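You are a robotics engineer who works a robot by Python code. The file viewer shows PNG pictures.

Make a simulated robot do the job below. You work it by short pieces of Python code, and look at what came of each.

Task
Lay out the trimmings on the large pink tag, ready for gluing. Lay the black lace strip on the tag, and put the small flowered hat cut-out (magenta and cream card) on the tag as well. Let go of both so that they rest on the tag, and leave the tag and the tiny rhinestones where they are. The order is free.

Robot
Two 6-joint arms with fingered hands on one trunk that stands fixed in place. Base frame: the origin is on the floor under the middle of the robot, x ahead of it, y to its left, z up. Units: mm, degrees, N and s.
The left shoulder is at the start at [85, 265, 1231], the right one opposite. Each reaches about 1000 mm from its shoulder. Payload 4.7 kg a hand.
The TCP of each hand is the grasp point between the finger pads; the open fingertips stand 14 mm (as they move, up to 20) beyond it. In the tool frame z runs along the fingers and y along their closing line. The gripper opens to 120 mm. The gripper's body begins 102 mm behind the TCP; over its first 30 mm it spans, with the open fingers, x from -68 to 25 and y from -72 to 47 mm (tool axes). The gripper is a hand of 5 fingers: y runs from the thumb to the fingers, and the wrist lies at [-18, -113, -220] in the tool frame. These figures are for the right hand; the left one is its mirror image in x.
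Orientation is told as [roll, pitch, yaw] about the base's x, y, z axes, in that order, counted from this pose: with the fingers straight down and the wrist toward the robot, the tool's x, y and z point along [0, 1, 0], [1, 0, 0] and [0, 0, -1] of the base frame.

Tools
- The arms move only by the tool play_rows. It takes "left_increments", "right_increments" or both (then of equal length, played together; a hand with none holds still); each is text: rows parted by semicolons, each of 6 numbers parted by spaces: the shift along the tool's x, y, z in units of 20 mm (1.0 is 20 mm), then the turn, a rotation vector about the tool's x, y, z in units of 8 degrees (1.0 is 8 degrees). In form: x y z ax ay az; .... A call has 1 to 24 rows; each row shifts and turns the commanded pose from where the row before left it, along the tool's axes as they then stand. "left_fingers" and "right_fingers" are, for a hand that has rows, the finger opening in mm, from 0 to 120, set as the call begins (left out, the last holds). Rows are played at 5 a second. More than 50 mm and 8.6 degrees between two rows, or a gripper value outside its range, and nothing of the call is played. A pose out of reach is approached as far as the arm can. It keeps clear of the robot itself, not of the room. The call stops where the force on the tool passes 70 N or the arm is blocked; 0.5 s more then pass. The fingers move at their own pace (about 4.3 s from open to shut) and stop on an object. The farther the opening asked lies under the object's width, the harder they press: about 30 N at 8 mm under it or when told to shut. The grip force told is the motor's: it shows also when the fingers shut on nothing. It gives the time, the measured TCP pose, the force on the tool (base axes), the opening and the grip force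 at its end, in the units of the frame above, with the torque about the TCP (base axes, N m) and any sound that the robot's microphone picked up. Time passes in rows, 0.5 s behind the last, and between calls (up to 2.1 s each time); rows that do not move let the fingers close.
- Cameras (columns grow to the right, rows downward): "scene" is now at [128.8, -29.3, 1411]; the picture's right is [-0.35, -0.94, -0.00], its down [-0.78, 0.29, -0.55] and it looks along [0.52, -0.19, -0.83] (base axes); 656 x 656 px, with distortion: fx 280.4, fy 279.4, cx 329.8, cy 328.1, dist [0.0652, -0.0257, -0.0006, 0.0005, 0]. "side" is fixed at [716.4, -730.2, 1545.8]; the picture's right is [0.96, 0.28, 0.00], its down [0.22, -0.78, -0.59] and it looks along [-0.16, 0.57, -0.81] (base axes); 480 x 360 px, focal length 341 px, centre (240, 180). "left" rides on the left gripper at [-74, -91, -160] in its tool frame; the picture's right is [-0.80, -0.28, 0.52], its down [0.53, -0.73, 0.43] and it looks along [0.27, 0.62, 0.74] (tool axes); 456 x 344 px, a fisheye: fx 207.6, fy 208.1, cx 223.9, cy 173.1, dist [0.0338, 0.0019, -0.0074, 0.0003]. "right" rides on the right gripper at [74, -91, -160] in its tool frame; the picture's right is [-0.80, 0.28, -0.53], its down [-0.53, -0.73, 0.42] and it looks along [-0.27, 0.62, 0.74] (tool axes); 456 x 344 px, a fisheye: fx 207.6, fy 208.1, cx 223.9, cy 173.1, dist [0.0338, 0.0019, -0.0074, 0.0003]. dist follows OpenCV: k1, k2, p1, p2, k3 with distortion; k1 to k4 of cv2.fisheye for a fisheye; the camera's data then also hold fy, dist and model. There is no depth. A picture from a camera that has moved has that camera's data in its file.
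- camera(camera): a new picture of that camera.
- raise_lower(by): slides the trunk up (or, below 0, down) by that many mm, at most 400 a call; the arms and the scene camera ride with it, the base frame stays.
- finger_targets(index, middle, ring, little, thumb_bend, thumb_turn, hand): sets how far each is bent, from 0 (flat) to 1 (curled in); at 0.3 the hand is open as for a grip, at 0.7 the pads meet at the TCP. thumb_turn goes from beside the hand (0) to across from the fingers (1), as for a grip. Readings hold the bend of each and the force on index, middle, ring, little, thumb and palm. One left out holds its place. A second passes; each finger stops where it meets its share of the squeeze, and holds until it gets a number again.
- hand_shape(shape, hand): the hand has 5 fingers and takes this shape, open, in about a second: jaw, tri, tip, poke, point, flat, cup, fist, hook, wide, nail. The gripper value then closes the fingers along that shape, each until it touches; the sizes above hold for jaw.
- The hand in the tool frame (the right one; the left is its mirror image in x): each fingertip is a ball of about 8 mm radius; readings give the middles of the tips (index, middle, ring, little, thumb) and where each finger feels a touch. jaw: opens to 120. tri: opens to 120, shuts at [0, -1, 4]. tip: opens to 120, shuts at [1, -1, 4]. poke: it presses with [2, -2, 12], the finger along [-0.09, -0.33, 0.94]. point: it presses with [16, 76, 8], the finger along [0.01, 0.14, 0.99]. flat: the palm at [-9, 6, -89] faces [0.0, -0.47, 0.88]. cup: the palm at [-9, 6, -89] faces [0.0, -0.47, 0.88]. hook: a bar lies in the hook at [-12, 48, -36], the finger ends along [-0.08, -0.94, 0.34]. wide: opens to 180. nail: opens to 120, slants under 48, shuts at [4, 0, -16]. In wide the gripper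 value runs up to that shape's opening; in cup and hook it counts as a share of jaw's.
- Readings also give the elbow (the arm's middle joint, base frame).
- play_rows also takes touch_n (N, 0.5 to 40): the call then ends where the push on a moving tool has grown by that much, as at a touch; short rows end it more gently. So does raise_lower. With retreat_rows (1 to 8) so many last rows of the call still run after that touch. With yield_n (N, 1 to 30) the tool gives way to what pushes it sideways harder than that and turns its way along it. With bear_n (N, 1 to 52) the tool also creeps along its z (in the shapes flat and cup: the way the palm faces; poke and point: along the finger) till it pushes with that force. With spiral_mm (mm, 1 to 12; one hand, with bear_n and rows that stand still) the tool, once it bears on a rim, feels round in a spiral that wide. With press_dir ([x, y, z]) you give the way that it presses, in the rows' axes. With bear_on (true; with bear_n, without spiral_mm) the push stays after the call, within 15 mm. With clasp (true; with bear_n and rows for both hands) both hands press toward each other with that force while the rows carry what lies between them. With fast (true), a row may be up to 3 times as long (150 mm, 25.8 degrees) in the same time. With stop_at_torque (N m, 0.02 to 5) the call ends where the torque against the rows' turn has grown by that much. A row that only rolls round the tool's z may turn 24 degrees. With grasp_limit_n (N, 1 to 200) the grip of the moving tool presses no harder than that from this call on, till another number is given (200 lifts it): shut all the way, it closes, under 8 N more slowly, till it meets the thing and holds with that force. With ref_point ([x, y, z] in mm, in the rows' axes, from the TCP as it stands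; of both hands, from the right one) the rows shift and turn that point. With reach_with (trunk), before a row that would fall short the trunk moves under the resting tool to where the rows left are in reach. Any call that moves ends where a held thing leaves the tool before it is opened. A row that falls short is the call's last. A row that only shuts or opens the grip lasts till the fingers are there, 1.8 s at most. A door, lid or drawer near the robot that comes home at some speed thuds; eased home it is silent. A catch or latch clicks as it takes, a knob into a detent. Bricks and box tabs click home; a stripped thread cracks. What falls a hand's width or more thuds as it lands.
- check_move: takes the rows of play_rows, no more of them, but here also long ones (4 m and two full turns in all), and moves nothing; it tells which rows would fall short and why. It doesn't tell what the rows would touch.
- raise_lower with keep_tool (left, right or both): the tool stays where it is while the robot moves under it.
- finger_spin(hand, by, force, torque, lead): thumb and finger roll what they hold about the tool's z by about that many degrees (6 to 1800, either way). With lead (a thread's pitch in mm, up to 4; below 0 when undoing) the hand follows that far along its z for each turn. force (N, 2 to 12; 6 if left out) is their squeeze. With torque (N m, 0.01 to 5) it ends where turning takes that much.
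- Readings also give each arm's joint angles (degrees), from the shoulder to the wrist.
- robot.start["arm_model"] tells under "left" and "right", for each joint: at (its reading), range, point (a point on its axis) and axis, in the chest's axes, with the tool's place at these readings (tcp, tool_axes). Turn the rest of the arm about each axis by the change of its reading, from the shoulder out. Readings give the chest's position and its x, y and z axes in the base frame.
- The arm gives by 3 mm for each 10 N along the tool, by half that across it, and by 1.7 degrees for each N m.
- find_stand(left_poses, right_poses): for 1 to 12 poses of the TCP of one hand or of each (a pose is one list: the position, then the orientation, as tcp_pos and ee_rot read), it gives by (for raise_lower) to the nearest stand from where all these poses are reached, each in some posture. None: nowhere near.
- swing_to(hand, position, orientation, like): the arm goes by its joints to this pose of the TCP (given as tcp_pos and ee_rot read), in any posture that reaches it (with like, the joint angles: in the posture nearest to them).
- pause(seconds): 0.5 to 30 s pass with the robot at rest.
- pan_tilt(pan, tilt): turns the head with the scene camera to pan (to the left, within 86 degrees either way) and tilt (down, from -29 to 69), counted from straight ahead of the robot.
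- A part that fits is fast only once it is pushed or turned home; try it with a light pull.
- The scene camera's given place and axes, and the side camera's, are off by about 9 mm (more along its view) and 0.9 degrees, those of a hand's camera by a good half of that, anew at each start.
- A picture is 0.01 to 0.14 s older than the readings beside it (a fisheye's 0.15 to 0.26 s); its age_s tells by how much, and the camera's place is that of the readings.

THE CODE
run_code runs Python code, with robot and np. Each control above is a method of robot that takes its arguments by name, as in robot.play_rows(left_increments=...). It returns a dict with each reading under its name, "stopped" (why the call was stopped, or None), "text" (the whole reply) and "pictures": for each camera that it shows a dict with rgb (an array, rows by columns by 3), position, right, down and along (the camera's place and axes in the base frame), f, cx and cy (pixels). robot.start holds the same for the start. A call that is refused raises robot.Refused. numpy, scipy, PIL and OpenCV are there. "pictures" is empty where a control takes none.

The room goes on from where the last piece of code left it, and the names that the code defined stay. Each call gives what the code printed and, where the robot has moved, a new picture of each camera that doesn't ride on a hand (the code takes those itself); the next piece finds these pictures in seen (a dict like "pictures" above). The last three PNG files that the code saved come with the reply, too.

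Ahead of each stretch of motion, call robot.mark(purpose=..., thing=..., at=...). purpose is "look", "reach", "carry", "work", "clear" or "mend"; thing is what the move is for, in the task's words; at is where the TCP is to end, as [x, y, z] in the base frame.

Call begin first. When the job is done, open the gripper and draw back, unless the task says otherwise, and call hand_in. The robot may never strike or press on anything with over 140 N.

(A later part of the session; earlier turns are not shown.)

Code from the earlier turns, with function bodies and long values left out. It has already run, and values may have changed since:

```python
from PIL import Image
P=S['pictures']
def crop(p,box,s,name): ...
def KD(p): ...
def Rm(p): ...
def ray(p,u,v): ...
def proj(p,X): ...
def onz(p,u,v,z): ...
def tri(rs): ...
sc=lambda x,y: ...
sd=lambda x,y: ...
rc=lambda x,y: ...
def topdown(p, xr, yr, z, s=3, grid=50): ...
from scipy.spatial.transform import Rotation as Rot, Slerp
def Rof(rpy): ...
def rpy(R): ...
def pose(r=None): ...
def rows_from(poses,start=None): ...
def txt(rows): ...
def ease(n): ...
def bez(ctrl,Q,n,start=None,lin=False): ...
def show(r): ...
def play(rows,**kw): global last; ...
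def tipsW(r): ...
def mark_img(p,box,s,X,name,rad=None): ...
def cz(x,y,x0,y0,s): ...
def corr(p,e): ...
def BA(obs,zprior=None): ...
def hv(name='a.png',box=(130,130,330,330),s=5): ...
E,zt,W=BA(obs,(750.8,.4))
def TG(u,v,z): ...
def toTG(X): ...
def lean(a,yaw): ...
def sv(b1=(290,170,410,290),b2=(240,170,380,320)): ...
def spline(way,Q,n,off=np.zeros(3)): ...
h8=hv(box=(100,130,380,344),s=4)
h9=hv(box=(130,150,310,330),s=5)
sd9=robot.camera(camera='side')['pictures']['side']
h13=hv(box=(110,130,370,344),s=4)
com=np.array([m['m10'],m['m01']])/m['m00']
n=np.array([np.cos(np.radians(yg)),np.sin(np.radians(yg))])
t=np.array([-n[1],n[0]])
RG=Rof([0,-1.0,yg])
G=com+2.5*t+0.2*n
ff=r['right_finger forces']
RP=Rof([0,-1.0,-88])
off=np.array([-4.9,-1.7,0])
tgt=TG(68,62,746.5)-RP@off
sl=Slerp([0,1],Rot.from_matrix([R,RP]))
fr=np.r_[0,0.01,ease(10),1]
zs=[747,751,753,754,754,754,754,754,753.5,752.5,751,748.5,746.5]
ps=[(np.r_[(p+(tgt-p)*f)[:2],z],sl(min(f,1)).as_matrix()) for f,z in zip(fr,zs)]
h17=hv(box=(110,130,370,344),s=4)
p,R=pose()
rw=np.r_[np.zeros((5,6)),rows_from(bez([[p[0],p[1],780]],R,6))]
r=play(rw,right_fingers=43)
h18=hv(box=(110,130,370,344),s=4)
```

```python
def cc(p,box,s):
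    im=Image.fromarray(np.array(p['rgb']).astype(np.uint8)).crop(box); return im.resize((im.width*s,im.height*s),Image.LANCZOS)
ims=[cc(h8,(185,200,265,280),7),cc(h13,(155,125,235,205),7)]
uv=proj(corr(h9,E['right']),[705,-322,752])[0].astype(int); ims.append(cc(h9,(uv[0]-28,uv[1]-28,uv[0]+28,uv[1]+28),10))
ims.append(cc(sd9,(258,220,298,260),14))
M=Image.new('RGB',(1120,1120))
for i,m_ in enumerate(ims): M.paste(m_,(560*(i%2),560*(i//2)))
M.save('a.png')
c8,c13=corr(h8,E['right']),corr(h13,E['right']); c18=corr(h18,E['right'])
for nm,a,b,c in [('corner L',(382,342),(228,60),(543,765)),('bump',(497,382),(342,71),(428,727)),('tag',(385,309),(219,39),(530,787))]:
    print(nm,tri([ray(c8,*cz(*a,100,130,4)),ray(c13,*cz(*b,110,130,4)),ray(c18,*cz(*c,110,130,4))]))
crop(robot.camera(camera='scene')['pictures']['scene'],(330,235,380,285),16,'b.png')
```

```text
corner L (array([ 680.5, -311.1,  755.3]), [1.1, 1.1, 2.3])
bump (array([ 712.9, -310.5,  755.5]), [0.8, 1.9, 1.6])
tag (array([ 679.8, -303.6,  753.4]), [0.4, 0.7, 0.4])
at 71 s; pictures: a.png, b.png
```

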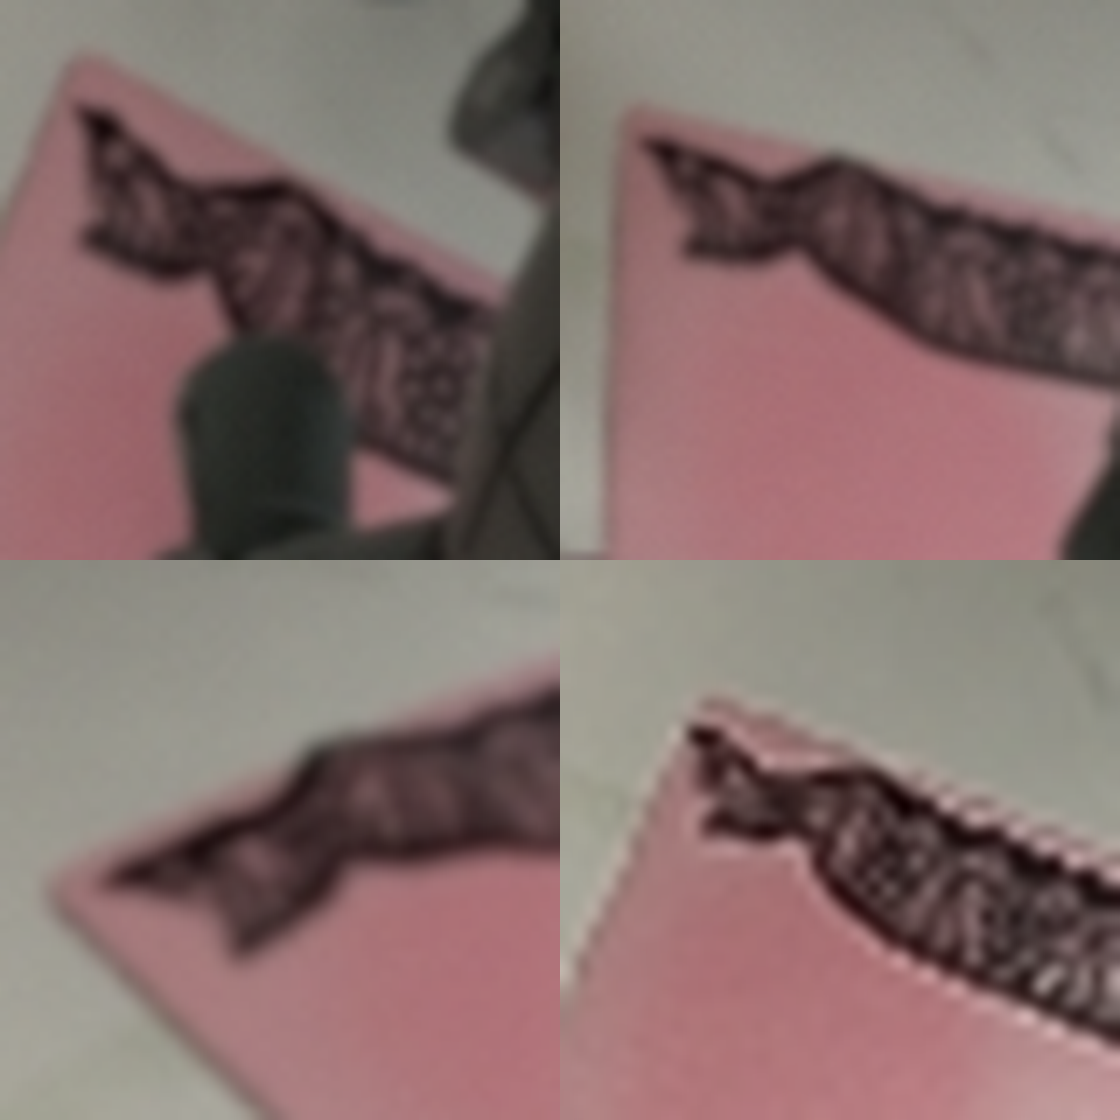

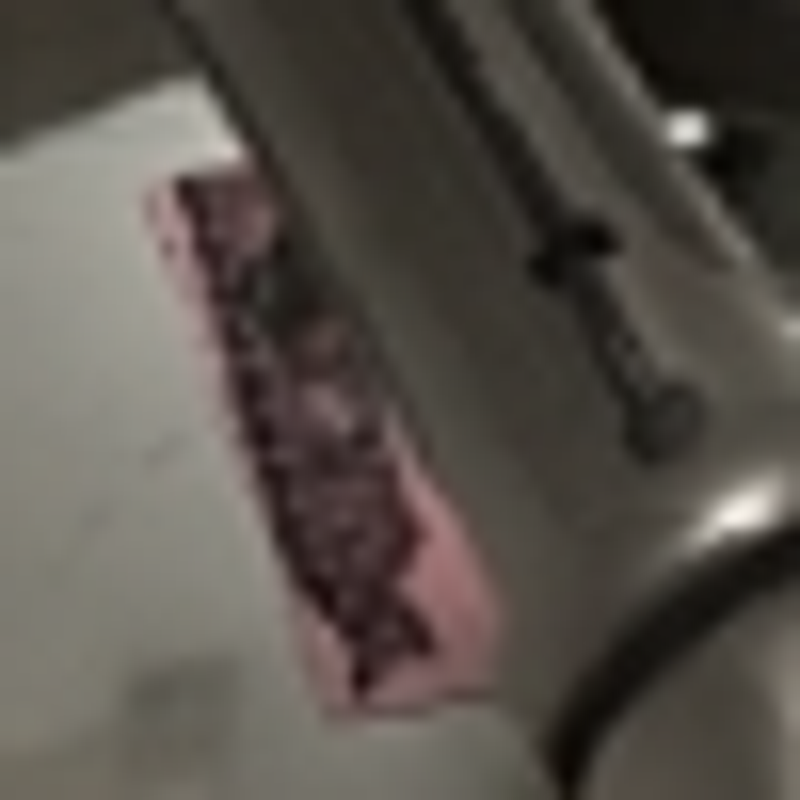

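```python
robot.mark(purpose='clear',thing='flowered hat cut-out',at=[672,-368,795])
r=play(rows_from(bez([[672,-368,795]],Rof([0,0,-70]),6))); r19=r
h19=hv(box=(90,170,260,344),s=6)
topdown(corr(h19,E['right']),(660,860),(-460,-280),zt,5,20).save('b.png')
```

```text
stopped: None clock 72.9
  right_tcp_pos [671.0, -370.7, 796.1]
  right_ee_rot [-0.2, -0.2, -70.2]
  right_ft_force [-1.2, -0.5, 1.3]
  right_moment [-0.01, 0.0, -0.06]
  right_grip_width 43.2
  right_grip_force 0.0
  right_shape nail
  right_bend [0.66, 0.93, 0.95, 0.96, 0.46, 1.0]
  right_finger forces [0.1, 0.0, 0.0, 0.0, 0.1, 0.1]
  right_fingertips [[2.6, 30.3, -15.0], [-11.1, -4.5, -55.8], [-29.5, -9.0, -65.9], [-42.8, -9.1, -73.9], [3.1, -31.7, -17.1]]
  right_joint angles [29.9, 9.4, 0.0, 93.0, -27.1, -109.1, 63.2]
  right_elbow [318.6, -312.6, 875.8]
  chest position [6.0, -0.7, 1225.7]
  ["right joints allow a turn about the tool's z of: [10.0, -180.0]"]
at 73 s; pictures: scene, side, a.png, b.png
```

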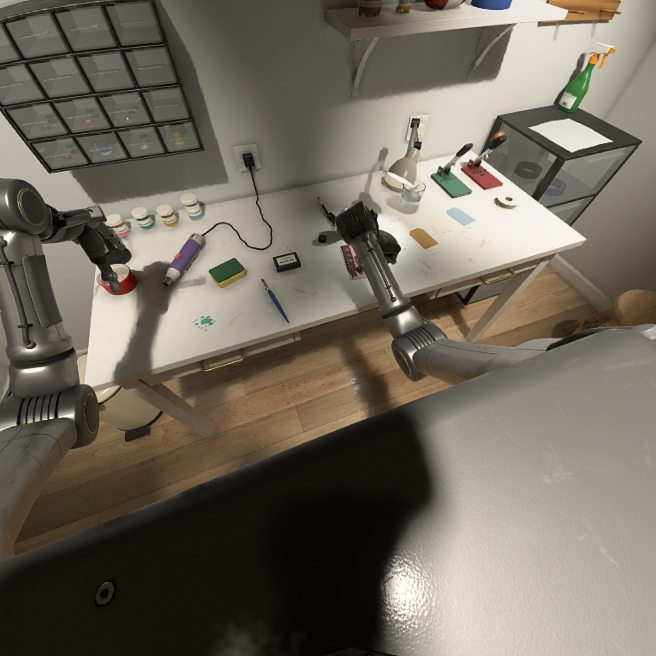

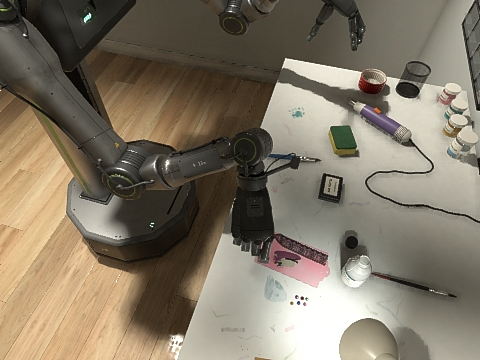

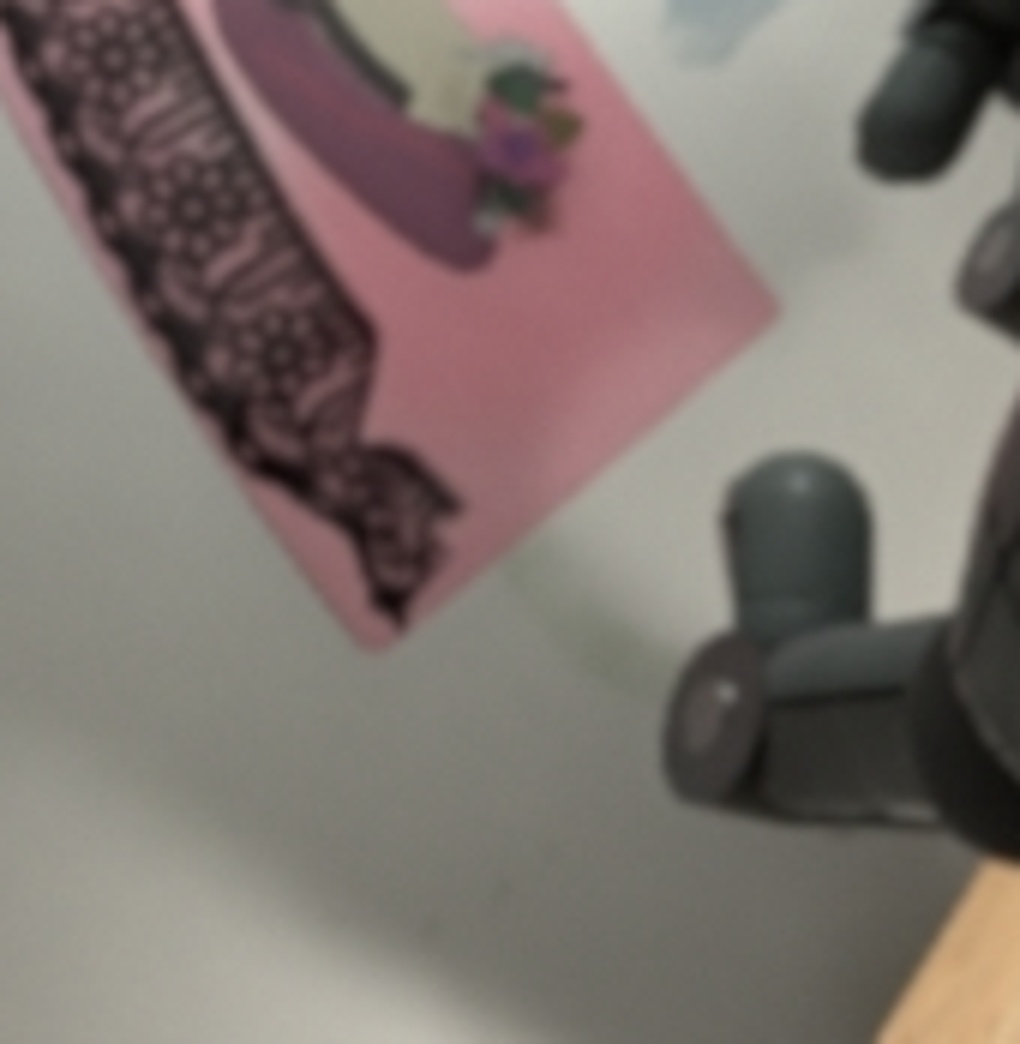

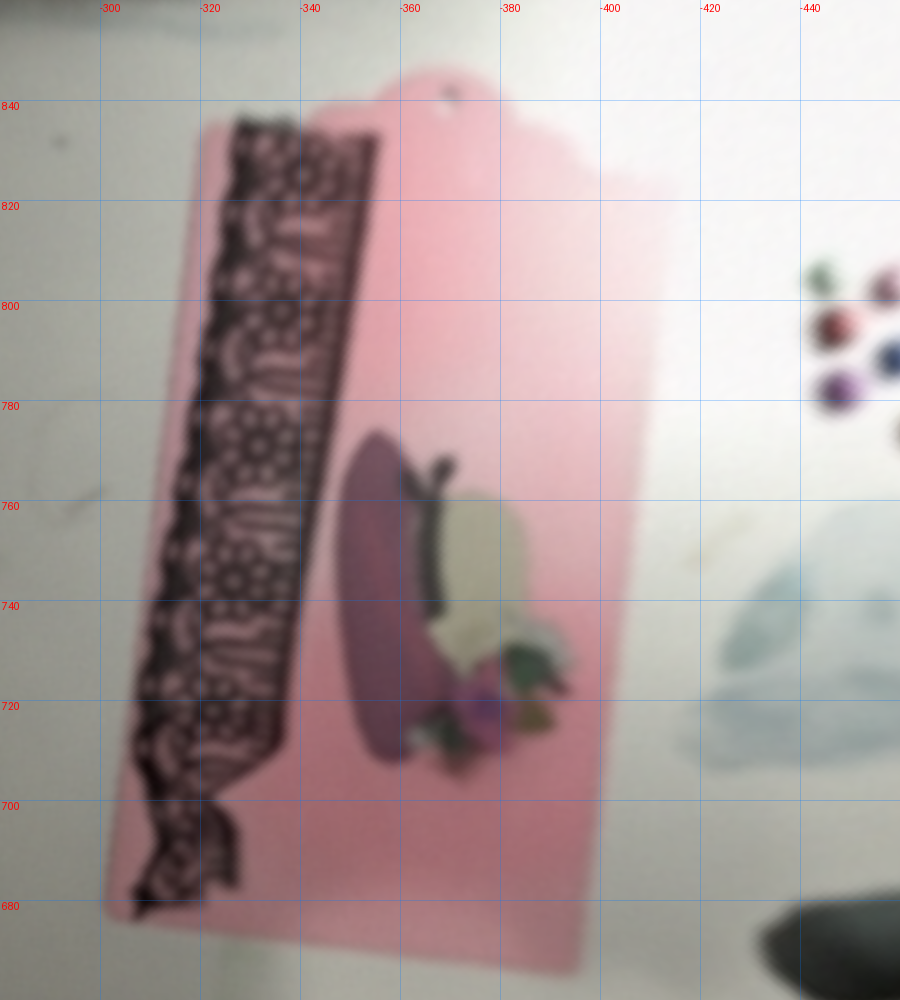

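```python
rw=rows_from(bez([[620,-440,830],[500,-480,910]],Rof([0,0,-10]),14))
c=robot.check_move(right_increments=txt(rw))['text']; print(c)
assert 'every row is in reach' in c
robot.mark(purpose='clear',thing='large pink tag',at=[500,-480,910])
r=play(rw,right_fingers=120)
sdf=robot.camera(camera='side')['pictures']['side']; scf=robot.camera(camera='scene')['pictures']['scene']
A=topdown(corr(P['side'],E['side']),(590,940),(-570,-170),zt,2,50); B=topdown(corr(sdf,E['side']),(590,940),(-570,-170),zt,2,50)
M=Image.new('RGB',(A.width*2,A.height)); M.paste(A,(0,0)); M.paste(B,(A.width,0)); M.save('a.png')
crop(scf,(290,200,450,320),7,'b.png')
hf=hv('c.png',(0,0,456,344),2)
```

```text
every row is in reach
right fingertips at the last pose, as now bent (base frame): [[530.0, -483.0, 924.0], [494.0, -490.0, 965.0], [486.0, -507.0, 975.0], [483.0, -521.0, 983.0], [470.0, -472.0, 926.0]]
stopped: None clock 76.1
  right_tcp_pos [500.3, -480.6, 910.4]
  right_ee_rot [0.3, 0.2, -10.0]
  right_ft_force [-0.8, -0.1, -0.4]
  right_moment [-0.01, -0.01, -0.02]
  right_grip_width 111.7
  right_grip_force 0.1
  right_shape nail
  right_bend [0.32, 0.93, 0.95, 0.96, 0.32, 0.97]
  right_finger forces [0.1, 0.0, 0.0, 0.0, 0.1, 0.0]
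  right_fingertips [[-0.2, 63.3, 5.1], [-11.1, -4.5, -55.8], [-29.5, -9.0, -65.9], [-42.8, -9.1, -73.9], [0.4, -68.4, 1.9]]
  right_joint angles [2.8, 63.3, 0.0, 130.2, 43.8, -83.0, 45.5]
  right_elbow [118.2, -650.6, 1038.2]
  chest position [4.3, -1.0, 1224.9]
  ["right joints allow a turn about the tool's z of: [30.0, -120.0]"]
at 78 s; pictures: scene, side, a.png, b.png, c.png
```

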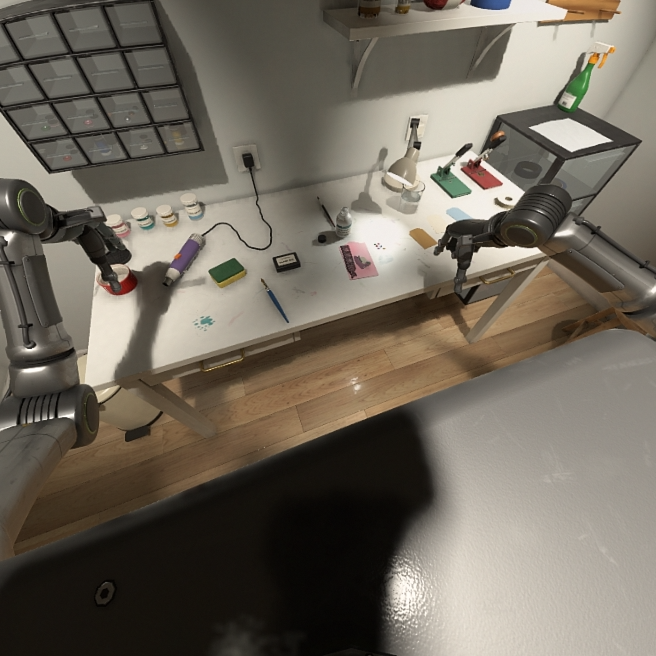

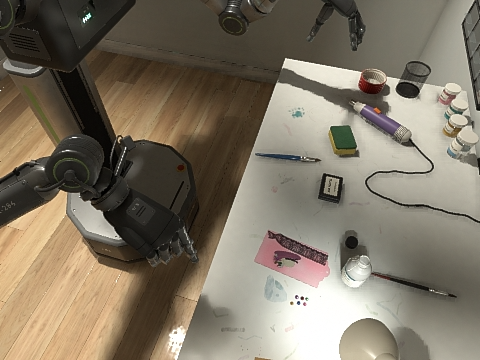

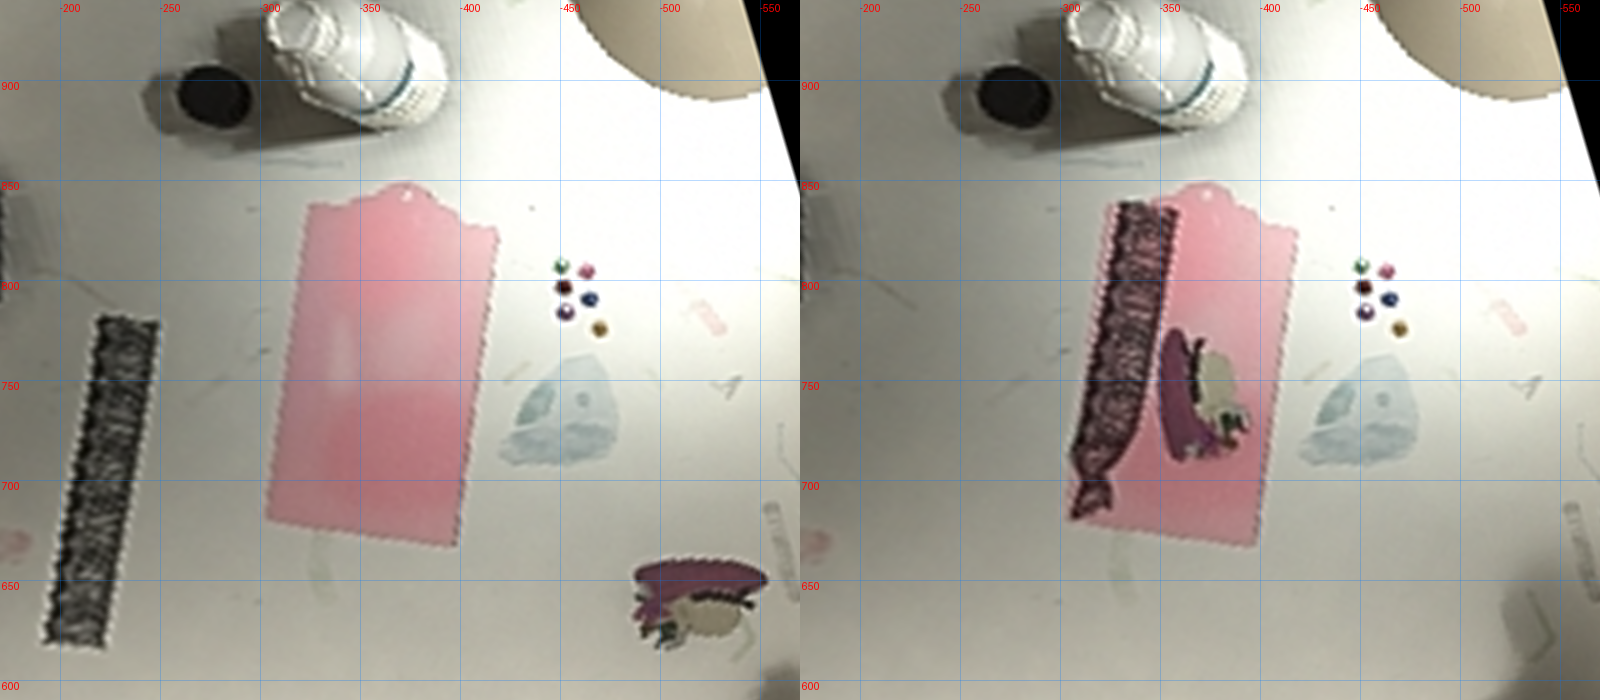

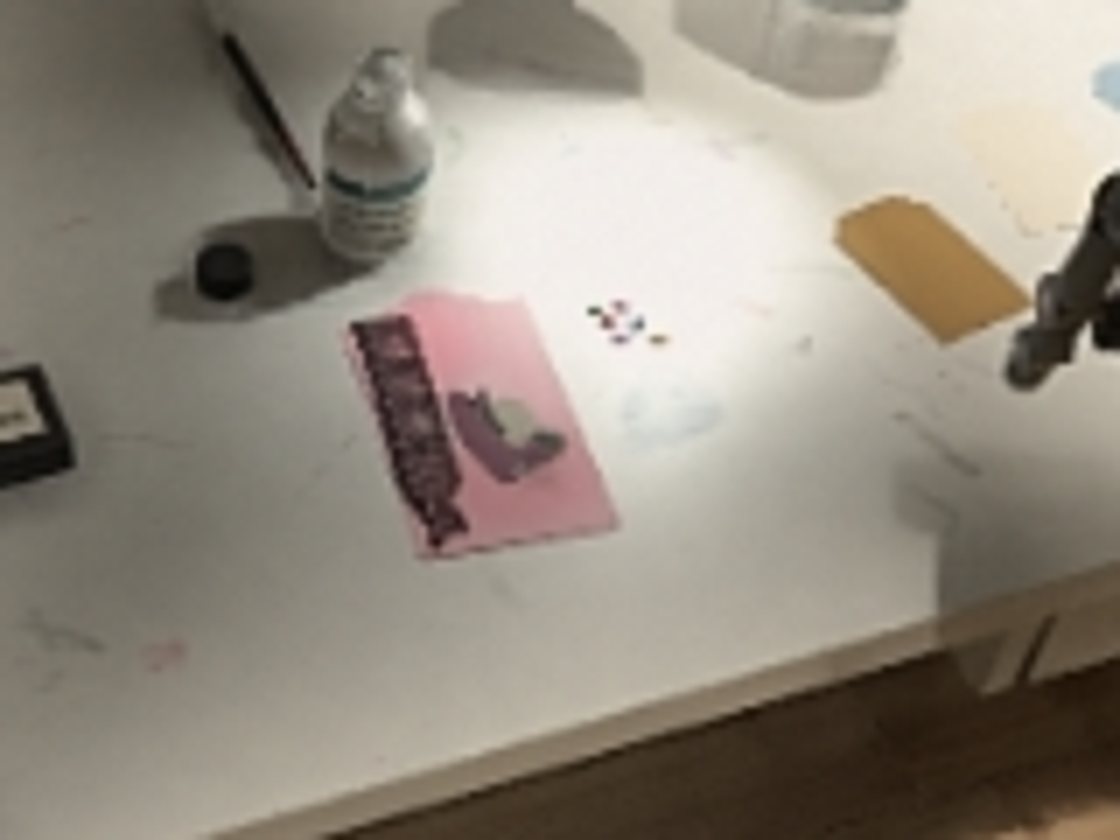

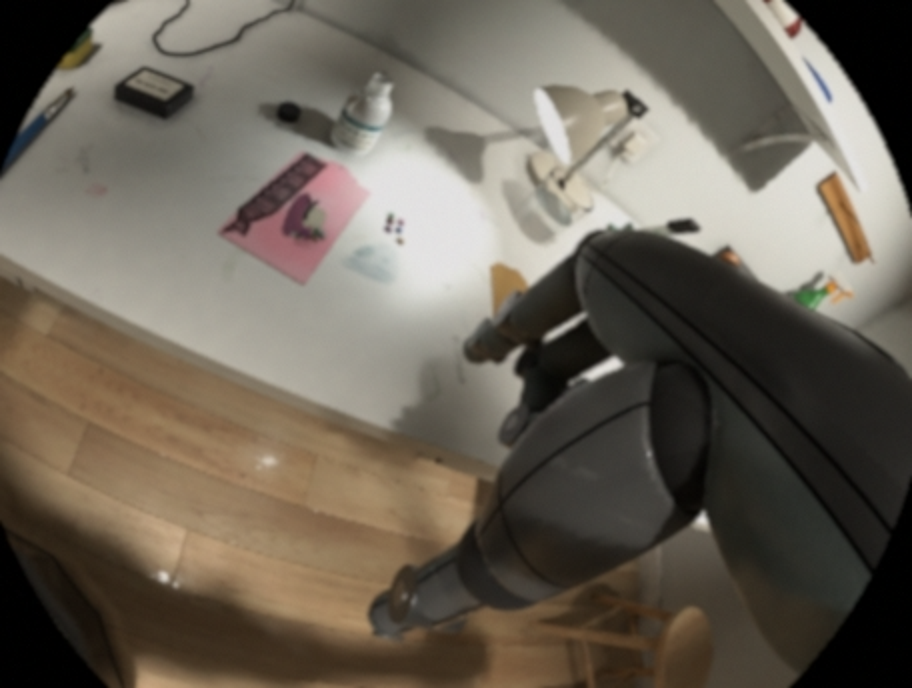

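Request:
hand_in()

```text
Handed in.
```

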